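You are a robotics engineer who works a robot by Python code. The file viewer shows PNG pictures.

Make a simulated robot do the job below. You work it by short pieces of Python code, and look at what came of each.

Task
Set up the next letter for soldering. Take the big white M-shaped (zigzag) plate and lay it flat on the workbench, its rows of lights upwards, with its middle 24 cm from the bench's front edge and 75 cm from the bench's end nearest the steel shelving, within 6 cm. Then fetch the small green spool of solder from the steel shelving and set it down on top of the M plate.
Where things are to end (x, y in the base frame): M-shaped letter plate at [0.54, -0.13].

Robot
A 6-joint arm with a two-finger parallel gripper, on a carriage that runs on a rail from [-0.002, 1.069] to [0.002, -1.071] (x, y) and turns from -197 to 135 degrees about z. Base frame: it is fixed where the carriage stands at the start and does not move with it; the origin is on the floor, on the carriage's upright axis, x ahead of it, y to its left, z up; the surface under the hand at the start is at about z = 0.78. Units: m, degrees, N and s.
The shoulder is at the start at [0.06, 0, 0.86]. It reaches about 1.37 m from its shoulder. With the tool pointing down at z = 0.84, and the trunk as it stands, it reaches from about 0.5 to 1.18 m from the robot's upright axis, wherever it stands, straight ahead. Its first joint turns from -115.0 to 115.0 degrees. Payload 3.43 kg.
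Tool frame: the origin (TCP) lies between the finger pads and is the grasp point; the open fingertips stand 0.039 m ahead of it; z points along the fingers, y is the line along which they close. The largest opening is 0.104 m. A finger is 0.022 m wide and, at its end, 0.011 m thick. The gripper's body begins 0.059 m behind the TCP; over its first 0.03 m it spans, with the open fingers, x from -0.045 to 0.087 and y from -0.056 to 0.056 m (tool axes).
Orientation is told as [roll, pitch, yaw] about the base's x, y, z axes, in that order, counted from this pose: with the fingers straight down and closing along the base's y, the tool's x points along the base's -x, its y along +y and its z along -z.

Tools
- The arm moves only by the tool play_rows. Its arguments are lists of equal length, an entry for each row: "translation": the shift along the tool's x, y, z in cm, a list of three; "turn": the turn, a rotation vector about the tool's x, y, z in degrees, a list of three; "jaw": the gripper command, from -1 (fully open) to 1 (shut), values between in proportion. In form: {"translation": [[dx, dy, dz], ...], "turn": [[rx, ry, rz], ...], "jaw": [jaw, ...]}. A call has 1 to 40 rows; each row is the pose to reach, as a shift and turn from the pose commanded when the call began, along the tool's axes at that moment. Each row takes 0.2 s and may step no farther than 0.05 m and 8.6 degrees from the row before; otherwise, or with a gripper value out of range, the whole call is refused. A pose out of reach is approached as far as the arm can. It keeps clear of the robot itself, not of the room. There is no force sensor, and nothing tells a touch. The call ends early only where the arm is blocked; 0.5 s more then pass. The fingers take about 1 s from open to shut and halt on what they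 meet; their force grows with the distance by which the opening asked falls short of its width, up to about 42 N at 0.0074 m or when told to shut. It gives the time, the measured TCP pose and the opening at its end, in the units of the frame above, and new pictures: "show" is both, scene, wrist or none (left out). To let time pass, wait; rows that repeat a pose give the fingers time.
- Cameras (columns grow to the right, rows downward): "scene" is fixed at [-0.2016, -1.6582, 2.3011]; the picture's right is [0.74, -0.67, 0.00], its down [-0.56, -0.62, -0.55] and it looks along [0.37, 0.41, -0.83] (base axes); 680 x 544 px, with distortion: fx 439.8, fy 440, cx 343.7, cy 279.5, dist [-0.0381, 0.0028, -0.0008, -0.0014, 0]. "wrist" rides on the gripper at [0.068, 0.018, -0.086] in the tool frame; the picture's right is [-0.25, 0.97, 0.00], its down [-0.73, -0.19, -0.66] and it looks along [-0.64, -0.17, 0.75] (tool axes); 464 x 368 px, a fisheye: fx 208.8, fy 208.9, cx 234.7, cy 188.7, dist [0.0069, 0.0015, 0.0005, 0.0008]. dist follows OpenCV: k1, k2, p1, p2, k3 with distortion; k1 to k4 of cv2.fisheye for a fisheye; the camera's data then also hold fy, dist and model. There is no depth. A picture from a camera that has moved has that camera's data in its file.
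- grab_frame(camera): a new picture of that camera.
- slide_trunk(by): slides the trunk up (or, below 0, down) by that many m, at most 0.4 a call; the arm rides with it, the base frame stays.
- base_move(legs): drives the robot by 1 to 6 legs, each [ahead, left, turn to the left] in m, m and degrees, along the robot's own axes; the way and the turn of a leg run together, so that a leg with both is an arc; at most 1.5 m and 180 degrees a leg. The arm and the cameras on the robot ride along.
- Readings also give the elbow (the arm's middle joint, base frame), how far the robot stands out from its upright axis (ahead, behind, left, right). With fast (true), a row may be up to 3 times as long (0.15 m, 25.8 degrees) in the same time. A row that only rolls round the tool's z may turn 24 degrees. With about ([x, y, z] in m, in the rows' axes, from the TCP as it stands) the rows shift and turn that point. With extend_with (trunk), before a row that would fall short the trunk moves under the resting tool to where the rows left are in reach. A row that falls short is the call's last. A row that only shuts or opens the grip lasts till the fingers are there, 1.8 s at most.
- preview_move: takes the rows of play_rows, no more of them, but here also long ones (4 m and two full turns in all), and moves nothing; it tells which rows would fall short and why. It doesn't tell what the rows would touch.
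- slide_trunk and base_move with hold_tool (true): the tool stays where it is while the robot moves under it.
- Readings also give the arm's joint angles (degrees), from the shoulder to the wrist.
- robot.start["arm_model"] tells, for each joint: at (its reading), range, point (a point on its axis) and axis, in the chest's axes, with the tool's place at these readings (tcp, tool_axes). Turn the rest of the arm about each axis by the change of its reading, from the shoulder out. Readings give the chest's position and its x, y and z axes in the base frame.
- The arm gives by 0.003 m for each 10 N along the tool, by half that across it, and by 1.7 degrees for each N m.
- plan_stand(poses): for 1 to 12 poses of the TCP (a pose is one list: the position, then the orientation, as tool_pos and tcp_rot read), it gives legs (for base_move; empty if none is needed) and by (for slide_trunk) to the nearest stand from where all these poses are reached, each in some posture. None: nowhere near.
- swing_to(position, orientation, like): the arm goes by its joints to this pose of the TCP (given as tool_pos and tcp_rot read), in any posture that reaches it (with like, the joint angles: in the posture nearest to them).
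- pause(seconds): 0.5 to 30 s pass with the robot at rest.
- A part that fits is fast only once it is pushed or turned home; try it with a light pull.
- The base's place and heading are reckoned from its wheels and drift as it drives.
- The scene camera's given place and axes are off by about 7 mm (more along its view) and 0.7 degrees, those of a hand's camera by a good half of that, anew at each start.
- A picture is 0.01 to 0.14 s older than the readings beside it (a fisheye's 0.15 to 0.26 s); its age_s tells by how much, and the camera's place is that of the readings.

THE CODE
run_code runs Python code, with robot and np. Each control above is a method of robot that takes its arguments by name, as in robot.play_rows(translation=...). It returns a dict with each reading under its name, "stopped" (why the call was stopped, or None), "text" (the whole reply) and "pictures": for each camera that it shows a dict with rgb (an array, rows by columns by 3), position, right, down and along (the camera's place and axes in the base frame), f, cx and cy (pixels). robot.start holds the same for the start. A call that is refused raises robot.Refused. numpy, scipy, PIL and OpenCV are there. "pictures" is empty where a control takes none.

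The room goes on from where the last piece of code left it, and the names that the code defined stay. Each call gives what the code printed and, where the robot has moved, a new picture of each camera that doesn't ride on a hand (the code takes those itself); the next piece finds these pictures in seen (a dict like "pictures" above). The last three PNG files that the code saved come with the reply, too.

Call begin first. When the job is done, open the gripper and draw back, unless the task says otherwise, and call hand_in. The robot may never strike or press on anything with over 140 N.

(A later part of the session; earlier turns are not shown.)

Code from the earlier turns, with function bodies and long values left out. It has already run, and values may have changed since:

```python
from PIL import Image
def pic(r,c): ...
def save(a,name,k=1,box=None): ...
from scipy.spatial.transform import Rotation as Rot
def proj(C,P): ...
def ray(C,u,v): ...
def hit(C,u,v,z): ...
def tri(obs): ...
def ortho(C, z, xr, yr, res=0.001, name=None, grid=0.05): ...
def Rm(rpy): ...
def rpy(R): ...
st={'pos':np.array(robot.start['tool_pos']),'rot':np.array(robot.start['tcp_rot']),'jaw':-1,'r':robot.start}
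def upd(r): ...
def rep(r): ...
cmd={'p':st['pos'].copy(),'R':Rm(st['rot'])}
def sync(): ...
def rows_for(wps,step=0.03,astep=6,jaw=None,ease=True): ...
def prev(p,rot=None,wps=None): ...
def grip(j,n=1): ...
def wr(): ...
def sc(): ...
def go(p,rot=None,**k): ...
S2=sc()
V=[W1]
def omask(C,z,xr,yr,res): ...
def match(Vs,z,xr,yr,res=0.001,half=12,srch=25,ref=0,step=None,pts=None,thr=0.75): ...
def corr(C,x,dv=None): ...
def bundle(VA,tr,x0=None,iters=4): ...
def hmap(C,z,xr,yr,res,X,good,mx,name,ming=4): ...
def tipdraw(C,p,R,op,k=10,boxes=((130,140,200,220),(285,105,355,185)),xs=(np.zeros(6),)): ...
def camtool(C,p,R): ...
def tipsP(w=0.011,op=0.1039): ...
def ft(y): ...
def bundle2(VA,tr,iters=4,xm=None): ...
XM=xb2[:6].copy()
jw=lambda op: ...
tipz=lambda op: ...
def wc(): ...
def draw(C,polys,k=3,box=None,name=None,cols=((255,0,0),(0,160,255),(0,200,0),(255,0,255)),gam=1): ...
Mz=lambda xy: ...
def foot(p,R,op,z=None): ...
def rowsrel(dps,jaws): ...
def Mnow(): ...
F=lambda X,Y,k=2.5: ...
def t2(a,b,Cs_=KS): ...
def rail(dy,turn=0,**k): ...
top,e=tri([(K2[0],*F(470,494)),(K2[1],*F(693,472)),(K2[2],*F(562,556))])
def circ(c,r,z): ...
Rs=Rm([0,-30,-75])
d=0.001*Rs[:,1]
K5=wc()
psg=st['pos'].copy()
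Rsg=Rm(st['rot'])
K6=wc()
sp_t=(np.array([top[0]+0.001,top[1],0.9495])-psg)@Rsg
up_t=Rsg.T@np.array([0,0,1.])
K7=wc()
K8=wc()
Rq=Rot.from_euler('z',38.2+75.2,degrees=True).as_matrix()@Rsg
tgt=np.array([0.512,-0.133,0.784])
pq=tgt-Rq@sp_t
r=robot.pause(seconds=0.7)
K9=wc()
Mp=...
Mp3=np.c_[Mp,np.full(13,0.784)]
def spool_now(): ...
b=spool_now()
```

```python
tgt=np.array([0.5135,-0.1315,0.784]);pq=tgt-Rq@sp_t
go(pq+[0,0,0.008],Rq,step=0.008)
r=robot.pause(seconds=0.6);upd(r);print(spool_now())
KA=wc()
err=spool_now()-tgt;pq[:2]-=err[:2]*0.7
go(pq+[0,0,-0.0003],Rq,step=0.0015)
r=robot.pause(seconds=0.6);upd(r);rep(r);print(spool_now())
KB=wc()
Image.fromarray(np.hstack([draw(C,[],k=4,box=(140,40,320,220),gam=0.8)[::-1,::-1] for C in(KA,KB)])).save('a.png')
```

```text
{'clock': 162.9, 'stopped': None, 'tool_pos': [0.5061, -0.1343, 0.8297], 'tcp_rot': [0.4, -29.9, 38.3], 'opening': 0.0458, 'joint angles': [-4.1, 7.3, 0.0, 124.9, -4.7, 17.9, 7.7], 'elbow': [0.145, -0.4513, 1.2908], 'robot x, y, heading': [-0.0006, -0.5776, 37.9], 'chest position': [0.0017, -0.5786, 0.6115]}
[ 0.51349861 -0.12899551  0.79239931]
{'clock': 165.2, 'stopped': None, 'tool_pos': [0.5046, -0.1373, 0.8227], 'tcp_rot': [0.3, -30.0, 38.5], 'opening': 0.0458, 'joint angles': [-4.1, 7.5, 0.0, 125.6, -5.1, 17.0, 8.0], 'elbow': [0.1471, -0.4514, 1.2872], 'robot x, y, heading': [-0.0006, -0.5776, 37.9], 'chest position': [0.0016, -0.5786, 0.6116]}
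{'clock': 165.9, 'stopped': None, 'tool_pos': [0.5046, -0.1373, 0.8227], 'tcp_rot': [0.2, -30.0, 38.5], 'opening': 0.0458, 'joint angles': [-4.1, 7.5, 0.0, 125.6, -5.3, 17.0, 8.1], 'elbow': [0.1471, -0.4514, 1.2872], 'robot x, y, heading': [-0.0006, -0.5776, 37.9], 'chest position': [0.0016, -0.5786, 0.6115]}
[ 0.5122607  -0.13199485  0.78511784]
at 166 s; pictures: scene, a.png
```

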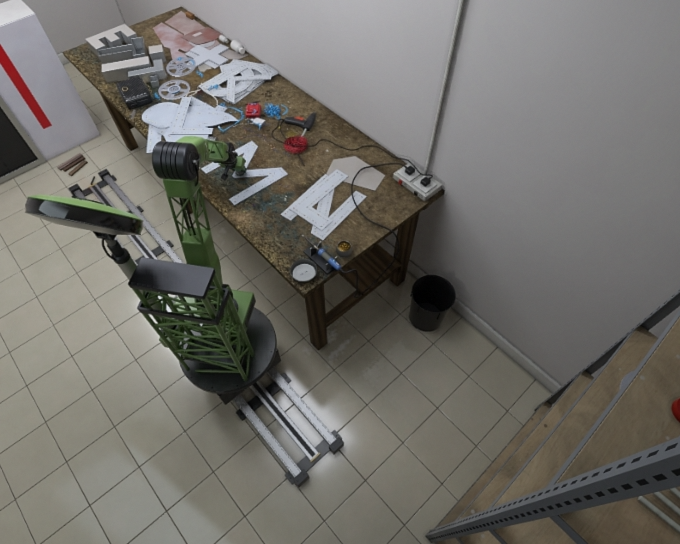

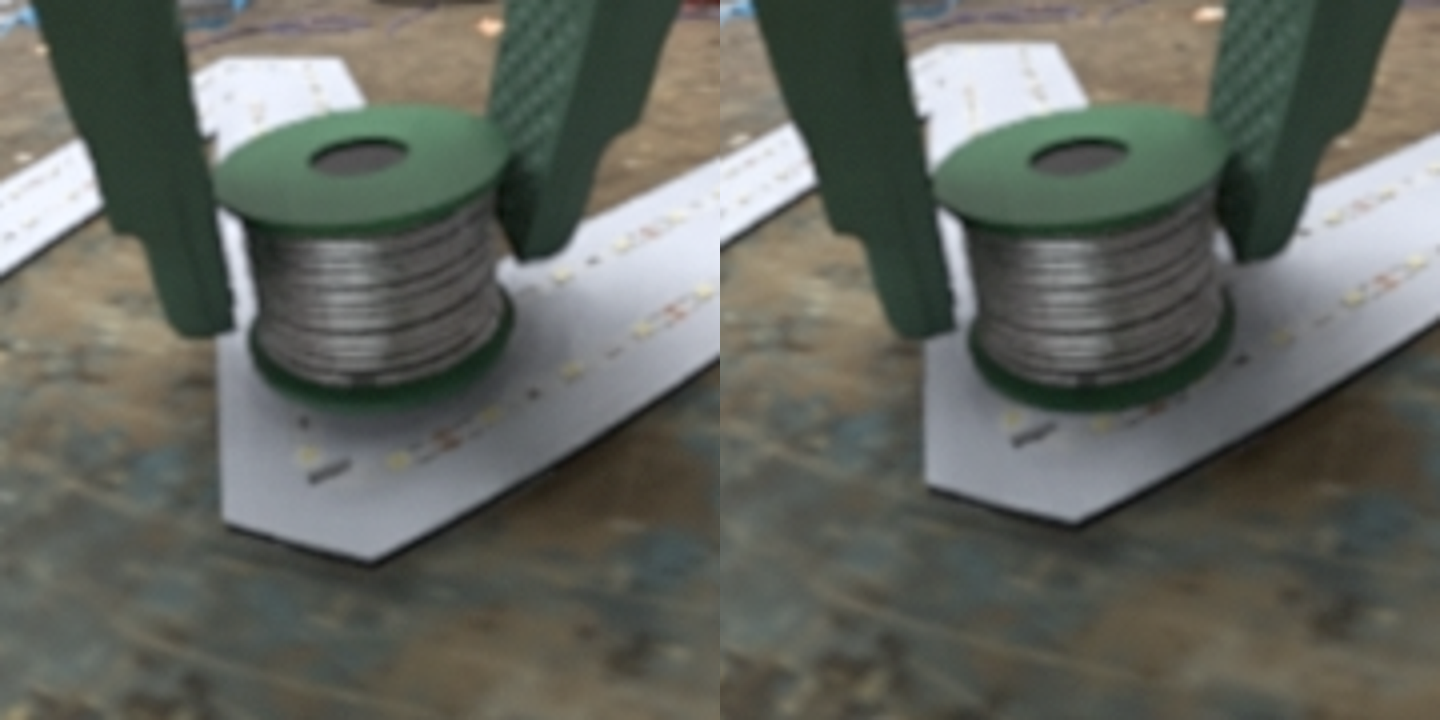

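```python
go(cmd['p']+[0,0,-0.0015],None,step=0.001)
r=robot.pause(seconds=0.5);upd(r);print(spool_now())
z=[0,0,0]
rowsrel([z,z,z,z,[0,0,0.001],[0,0,0.002],[0,0,0.002]],[jw(0.040),jw(0.044),jw(0.048),jw(0.053),jw(0.059),jw(0.066),jw(0.066)])
robot.pause(seconds=0.5);KC=wc()
go(cmd['p']-0.05*cmd['R'][:,2]+[0,0,0.01],None,step=0.008)
robot.pause(seconds=0.5);KD=wc()
Image.fromarray(np.hstack([draw(C,[],k=4,box=(140,40,320,220),gam=0.8)[::-1,::-1] for C in(KC,KD)])).save('a.png')
go([0.52,-0.15,1.08],[0,10,38],jaw=-1,step=0.02)
r=robot.pause(seconds=1.5);upd(r)
KE=wc();save(KE['rgb'][::-1,::-1],'b.png',2.5)
ortho(KE,0.784,(0.25,0.8),(-0.45,0.2),0.0005,'c.png')
```

```text
{'clock': 166.5, 'stopped': None, 'tool_pos': [0.5048, -0.1376, 0.8226], 'tcp_rot': [0.2, -30.2, 38.5], 'opening': 0.0458, 'joint angles': [-4.0, 7.5, 0.0, 125.7, -5.4, 16.8, 8.2], 'elbow': [0.1471, -0.4514, 1.2872], 'robot x, y, heading': [-0.0006, -0.5776, 37.9], 'chest position': [0.0016, -0.5787, 0.6117]}
[ 0.51246332 -0.13221322  0.78505053]
{'clock': 169.1, 'stopped': None, 'tool_pos': [0.5055, -0.137, 0.8213], 'tcp_rot': [0.3, -30.0, 38.2], 'opening': 0.0662, 'joint angles': [-4.1, 7.5, 0.0, 125.8, -5.7, 16.6, 8.7], 'elbow': [0.1493, -0.4489, 1.2893], 'robot x, y, heading': [-0.0006, -0.5776, 37.9], 'chest position': [0.0017, -0.5786, 0.6115]}
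{'clock': 172.0, 'stopped': None, 'tool_pos': [0.4859, -0.1533, 0.8745], 'tcp_rot': [0.3, -30.1, 38.2], 'opening': 0.0662, 'joint angles': [-4.2, 2.9, 0.0, 123.8, -4.2, 23.2, 7.3], 'elbow': [0.1111, -0.4861, 1.3006], 'robot x, y, heading': [-0.0006, -0.5776, 37.9], 'chest position': [0.0017, -0.5786, 0.6115]}
{'clock': 175.5, 'stopped': None, 'tool_pos': [0.5206, -0.1503, 1.0805], 'tcp_rot': [0.2, 10.0, 37.8], 'opening': 0.1039, 'joint angles': [-1.5, 12.0, 0.0, 81.9, 0.4, 96.1, 1.7], 'elbow': [0.192, -0.4206, 1.2776], 'robot x, y, heading': [-0.0006, -0.5776, 37.9], 'chest position': [0.0016, -0.5786, 0.6115]}
at 177 s; pictures: scene, a.png, b.png, c.png
```

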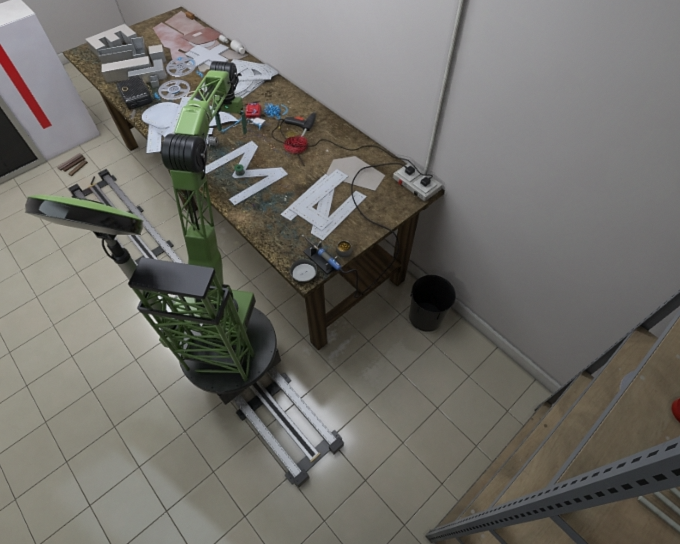

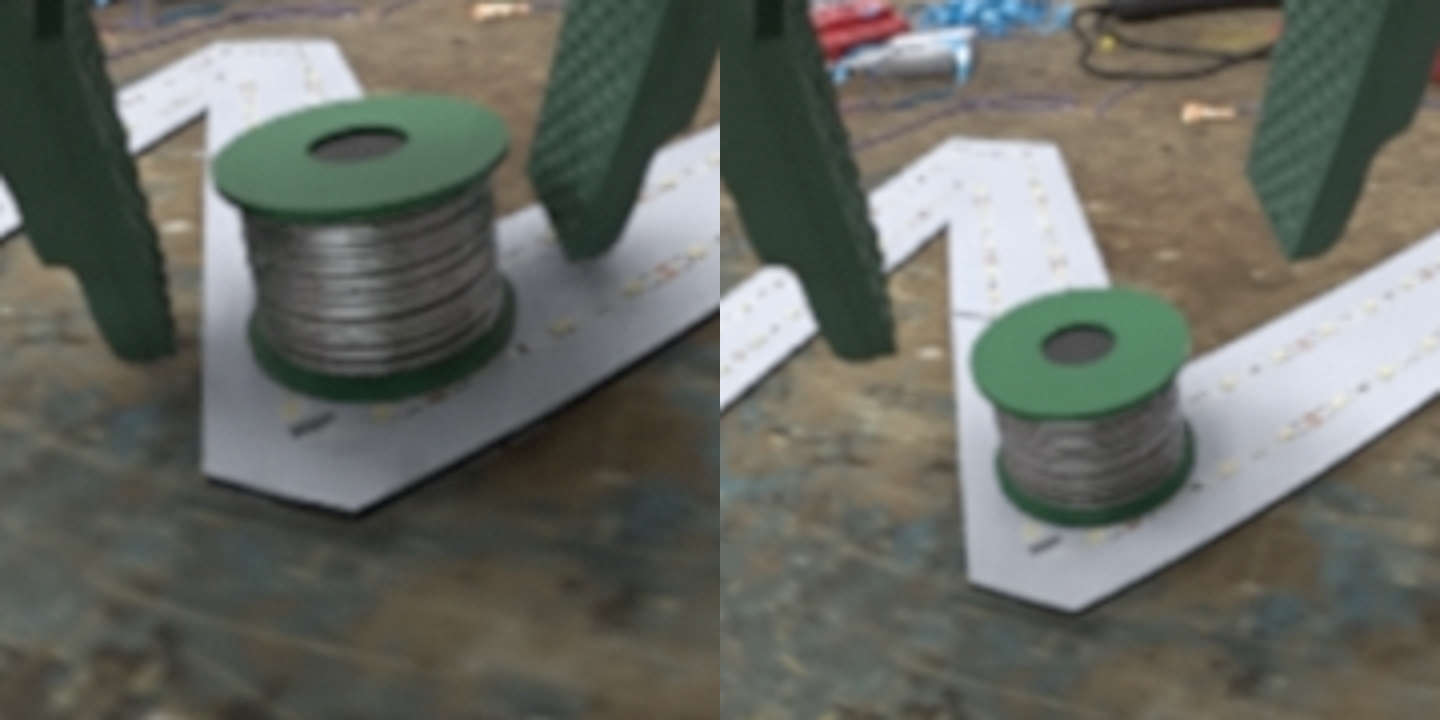

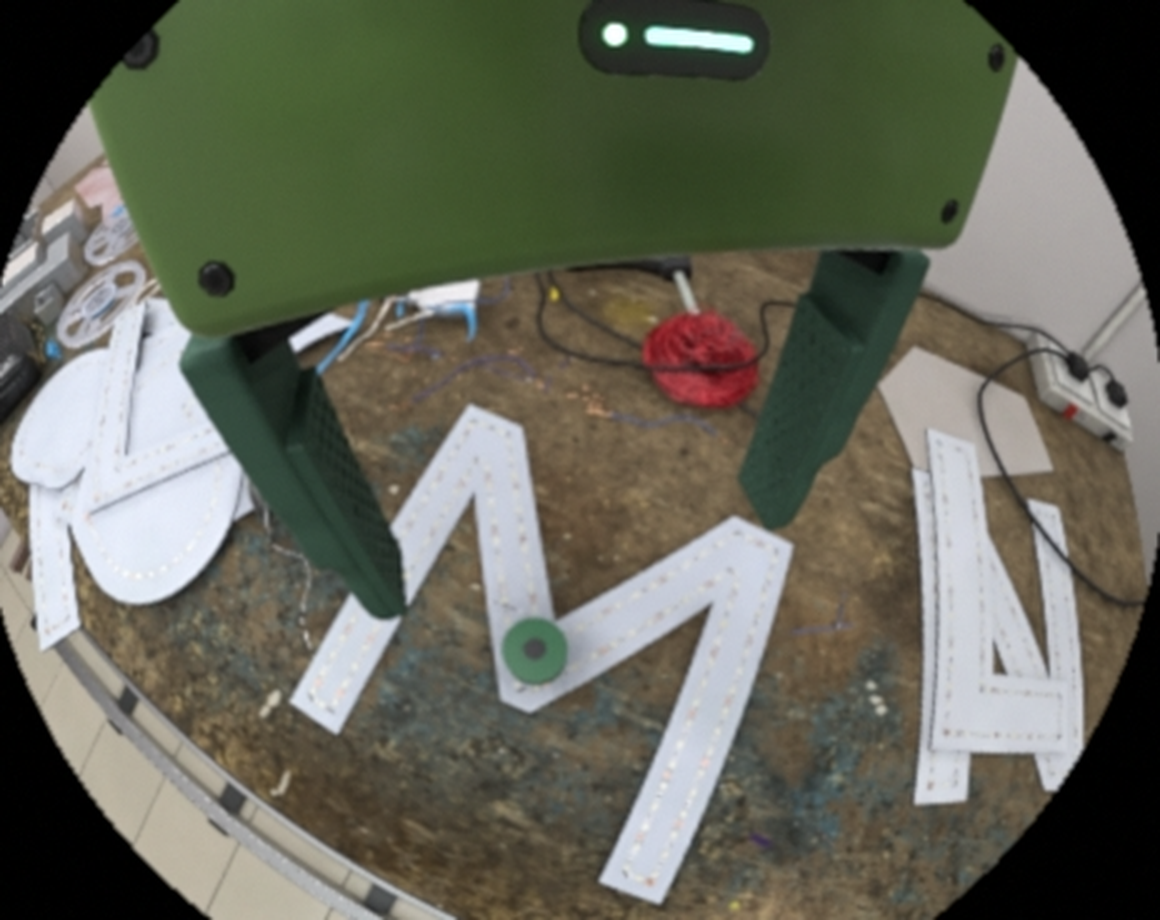

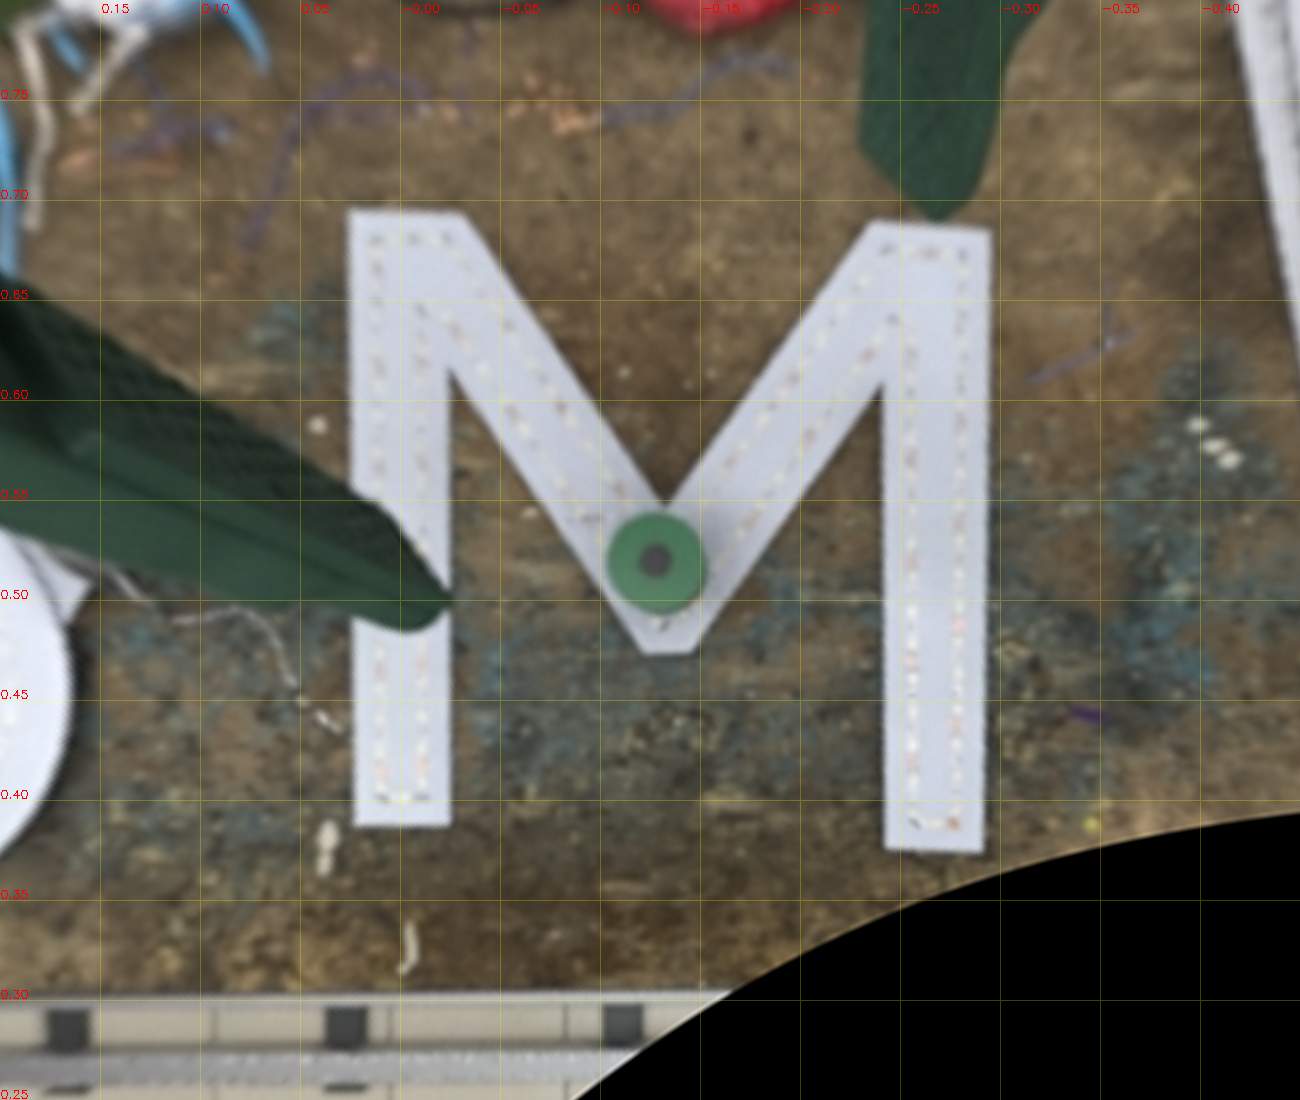

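```python
r=robot.pause(seconds=2);rep(r)
SE=sc()
bx=(60,0,460,300)
def cr(C): return np.array(Image.fromarray(C['rgb'][bx[1]:bx[3],bx[0]:bx[2]]).resize((1000,750),Image.LANCZOS))
Image.fromarray(np.vstack([cr(S2),cr(SE)])).save('a.png')
a=ortho(corr(V[0],XM),0.795,(0.2,0.85),(0.05,0.8),0.001);b=ortho(K8,0.795,(0.2,0.85),(0.05,0.8),0.001)
Image.fromarray(np.hstack([a,b])).save('b.png')
```

```text
{'clock': 179.0, 'stopped': None, 'tool_pos': [0.5207, -0.1502, 1.0801], 'tcp_rot': [0.0, 10.0, 37.9], 'opening': 0.1039, 'joint angles': [-1.5, 12.0, 0.0, 81.9, 0.4, 96.0, 1.7], 'elbow': [0.192, -0.4206, 1.2776], 'robot x, y, heading': [-0.0006, -0.5776, 37.9], 'chest position': [0.0017, -0.5786, 0.6115]}
at 179 s; pictures: scene, a.png, b.png
```

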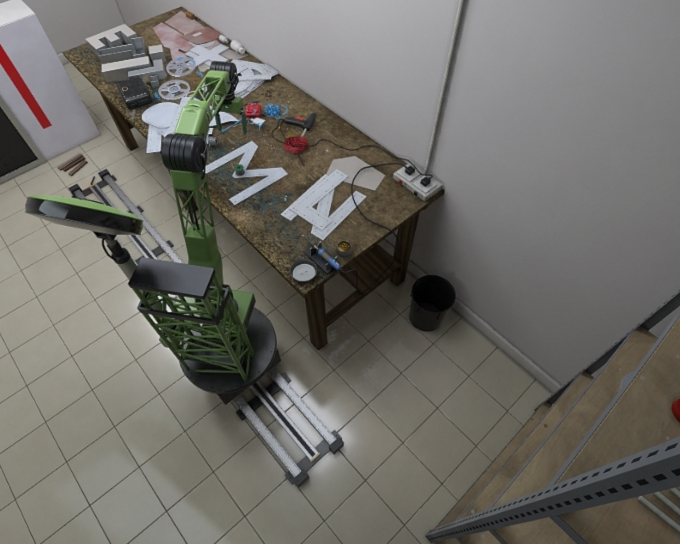

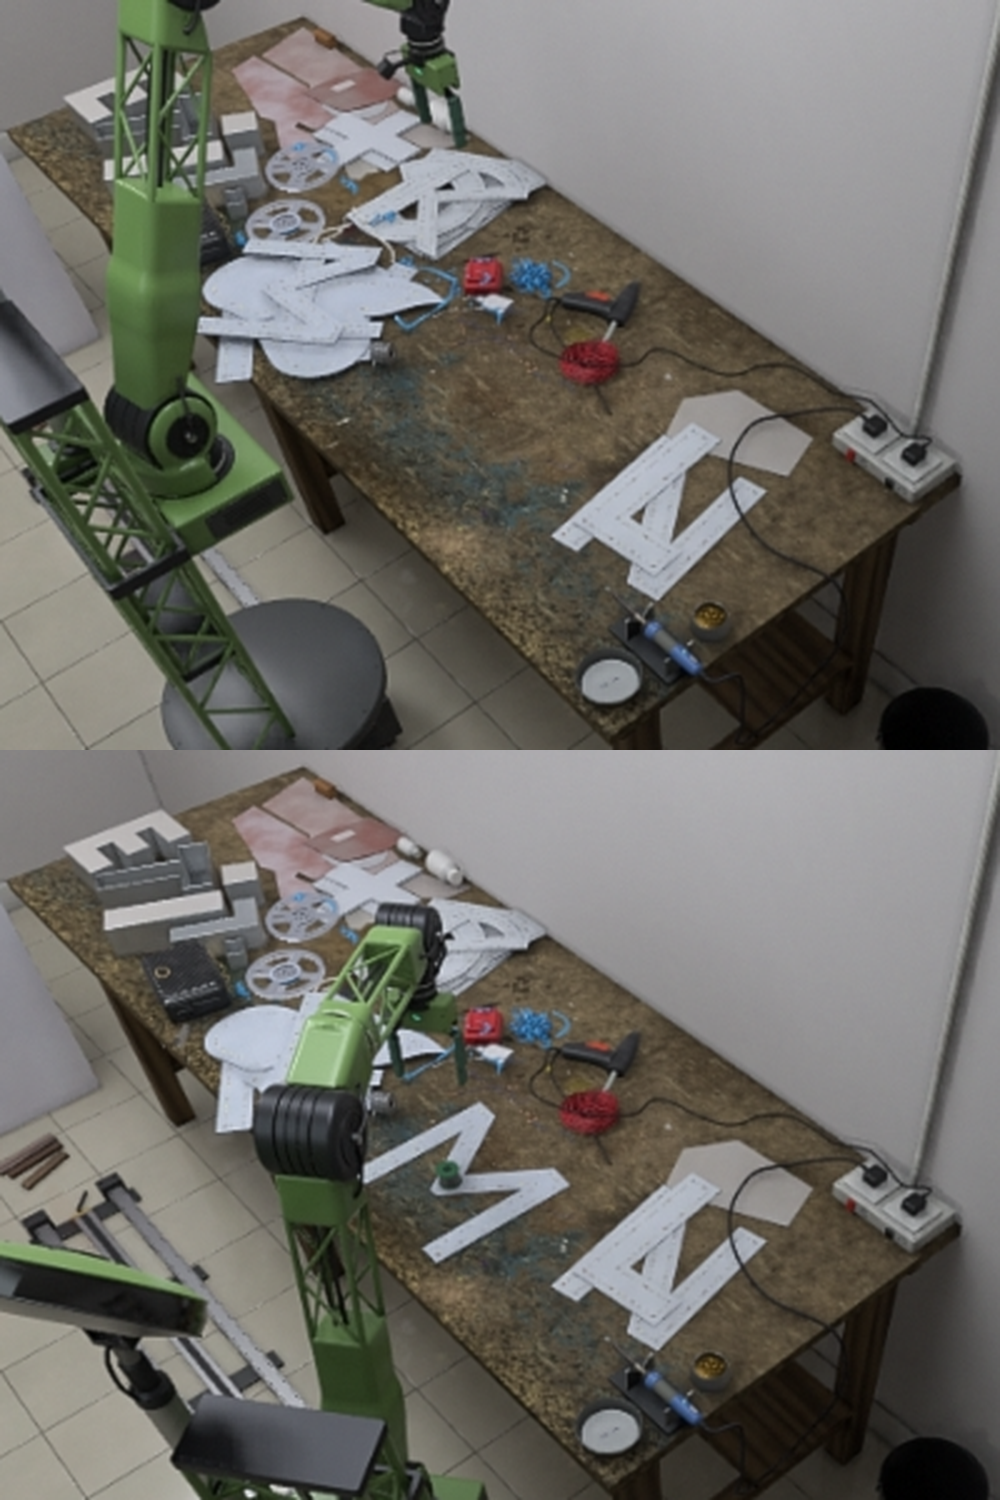

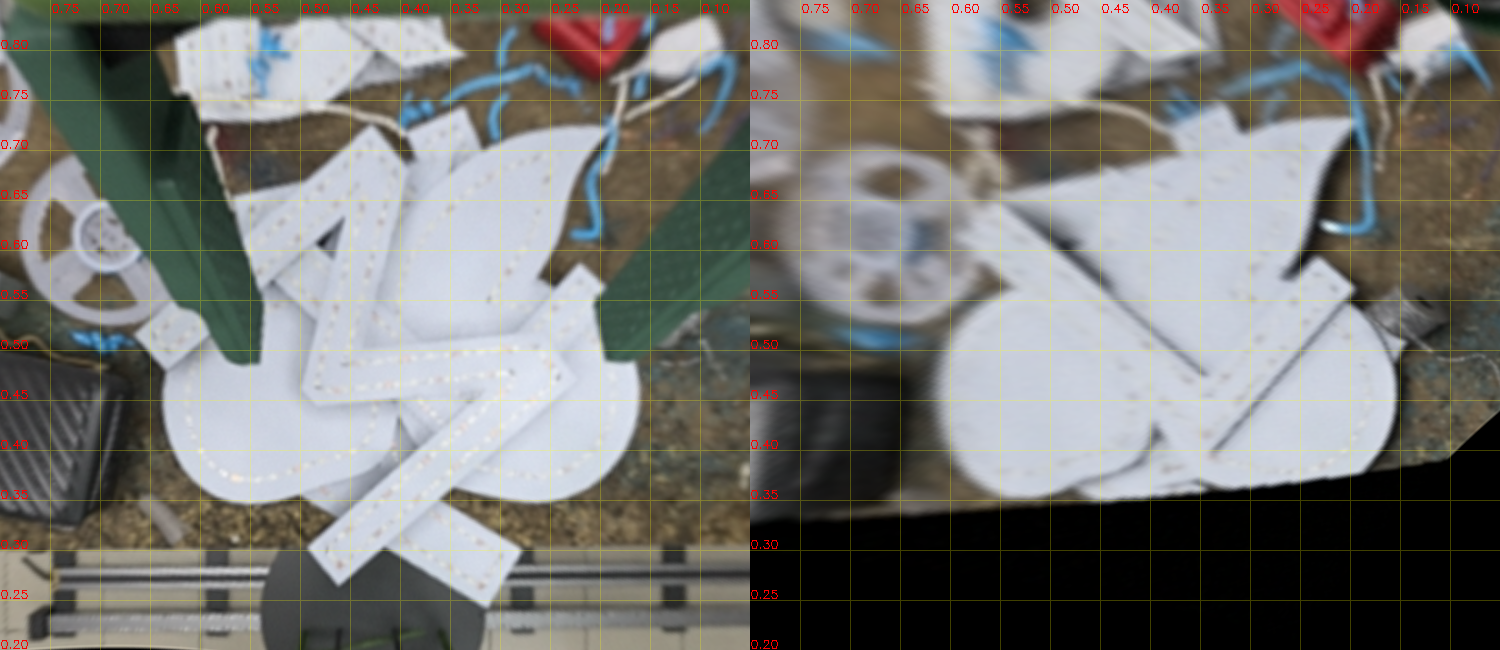

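Request:
hand_in()

```text
Handed in.
```

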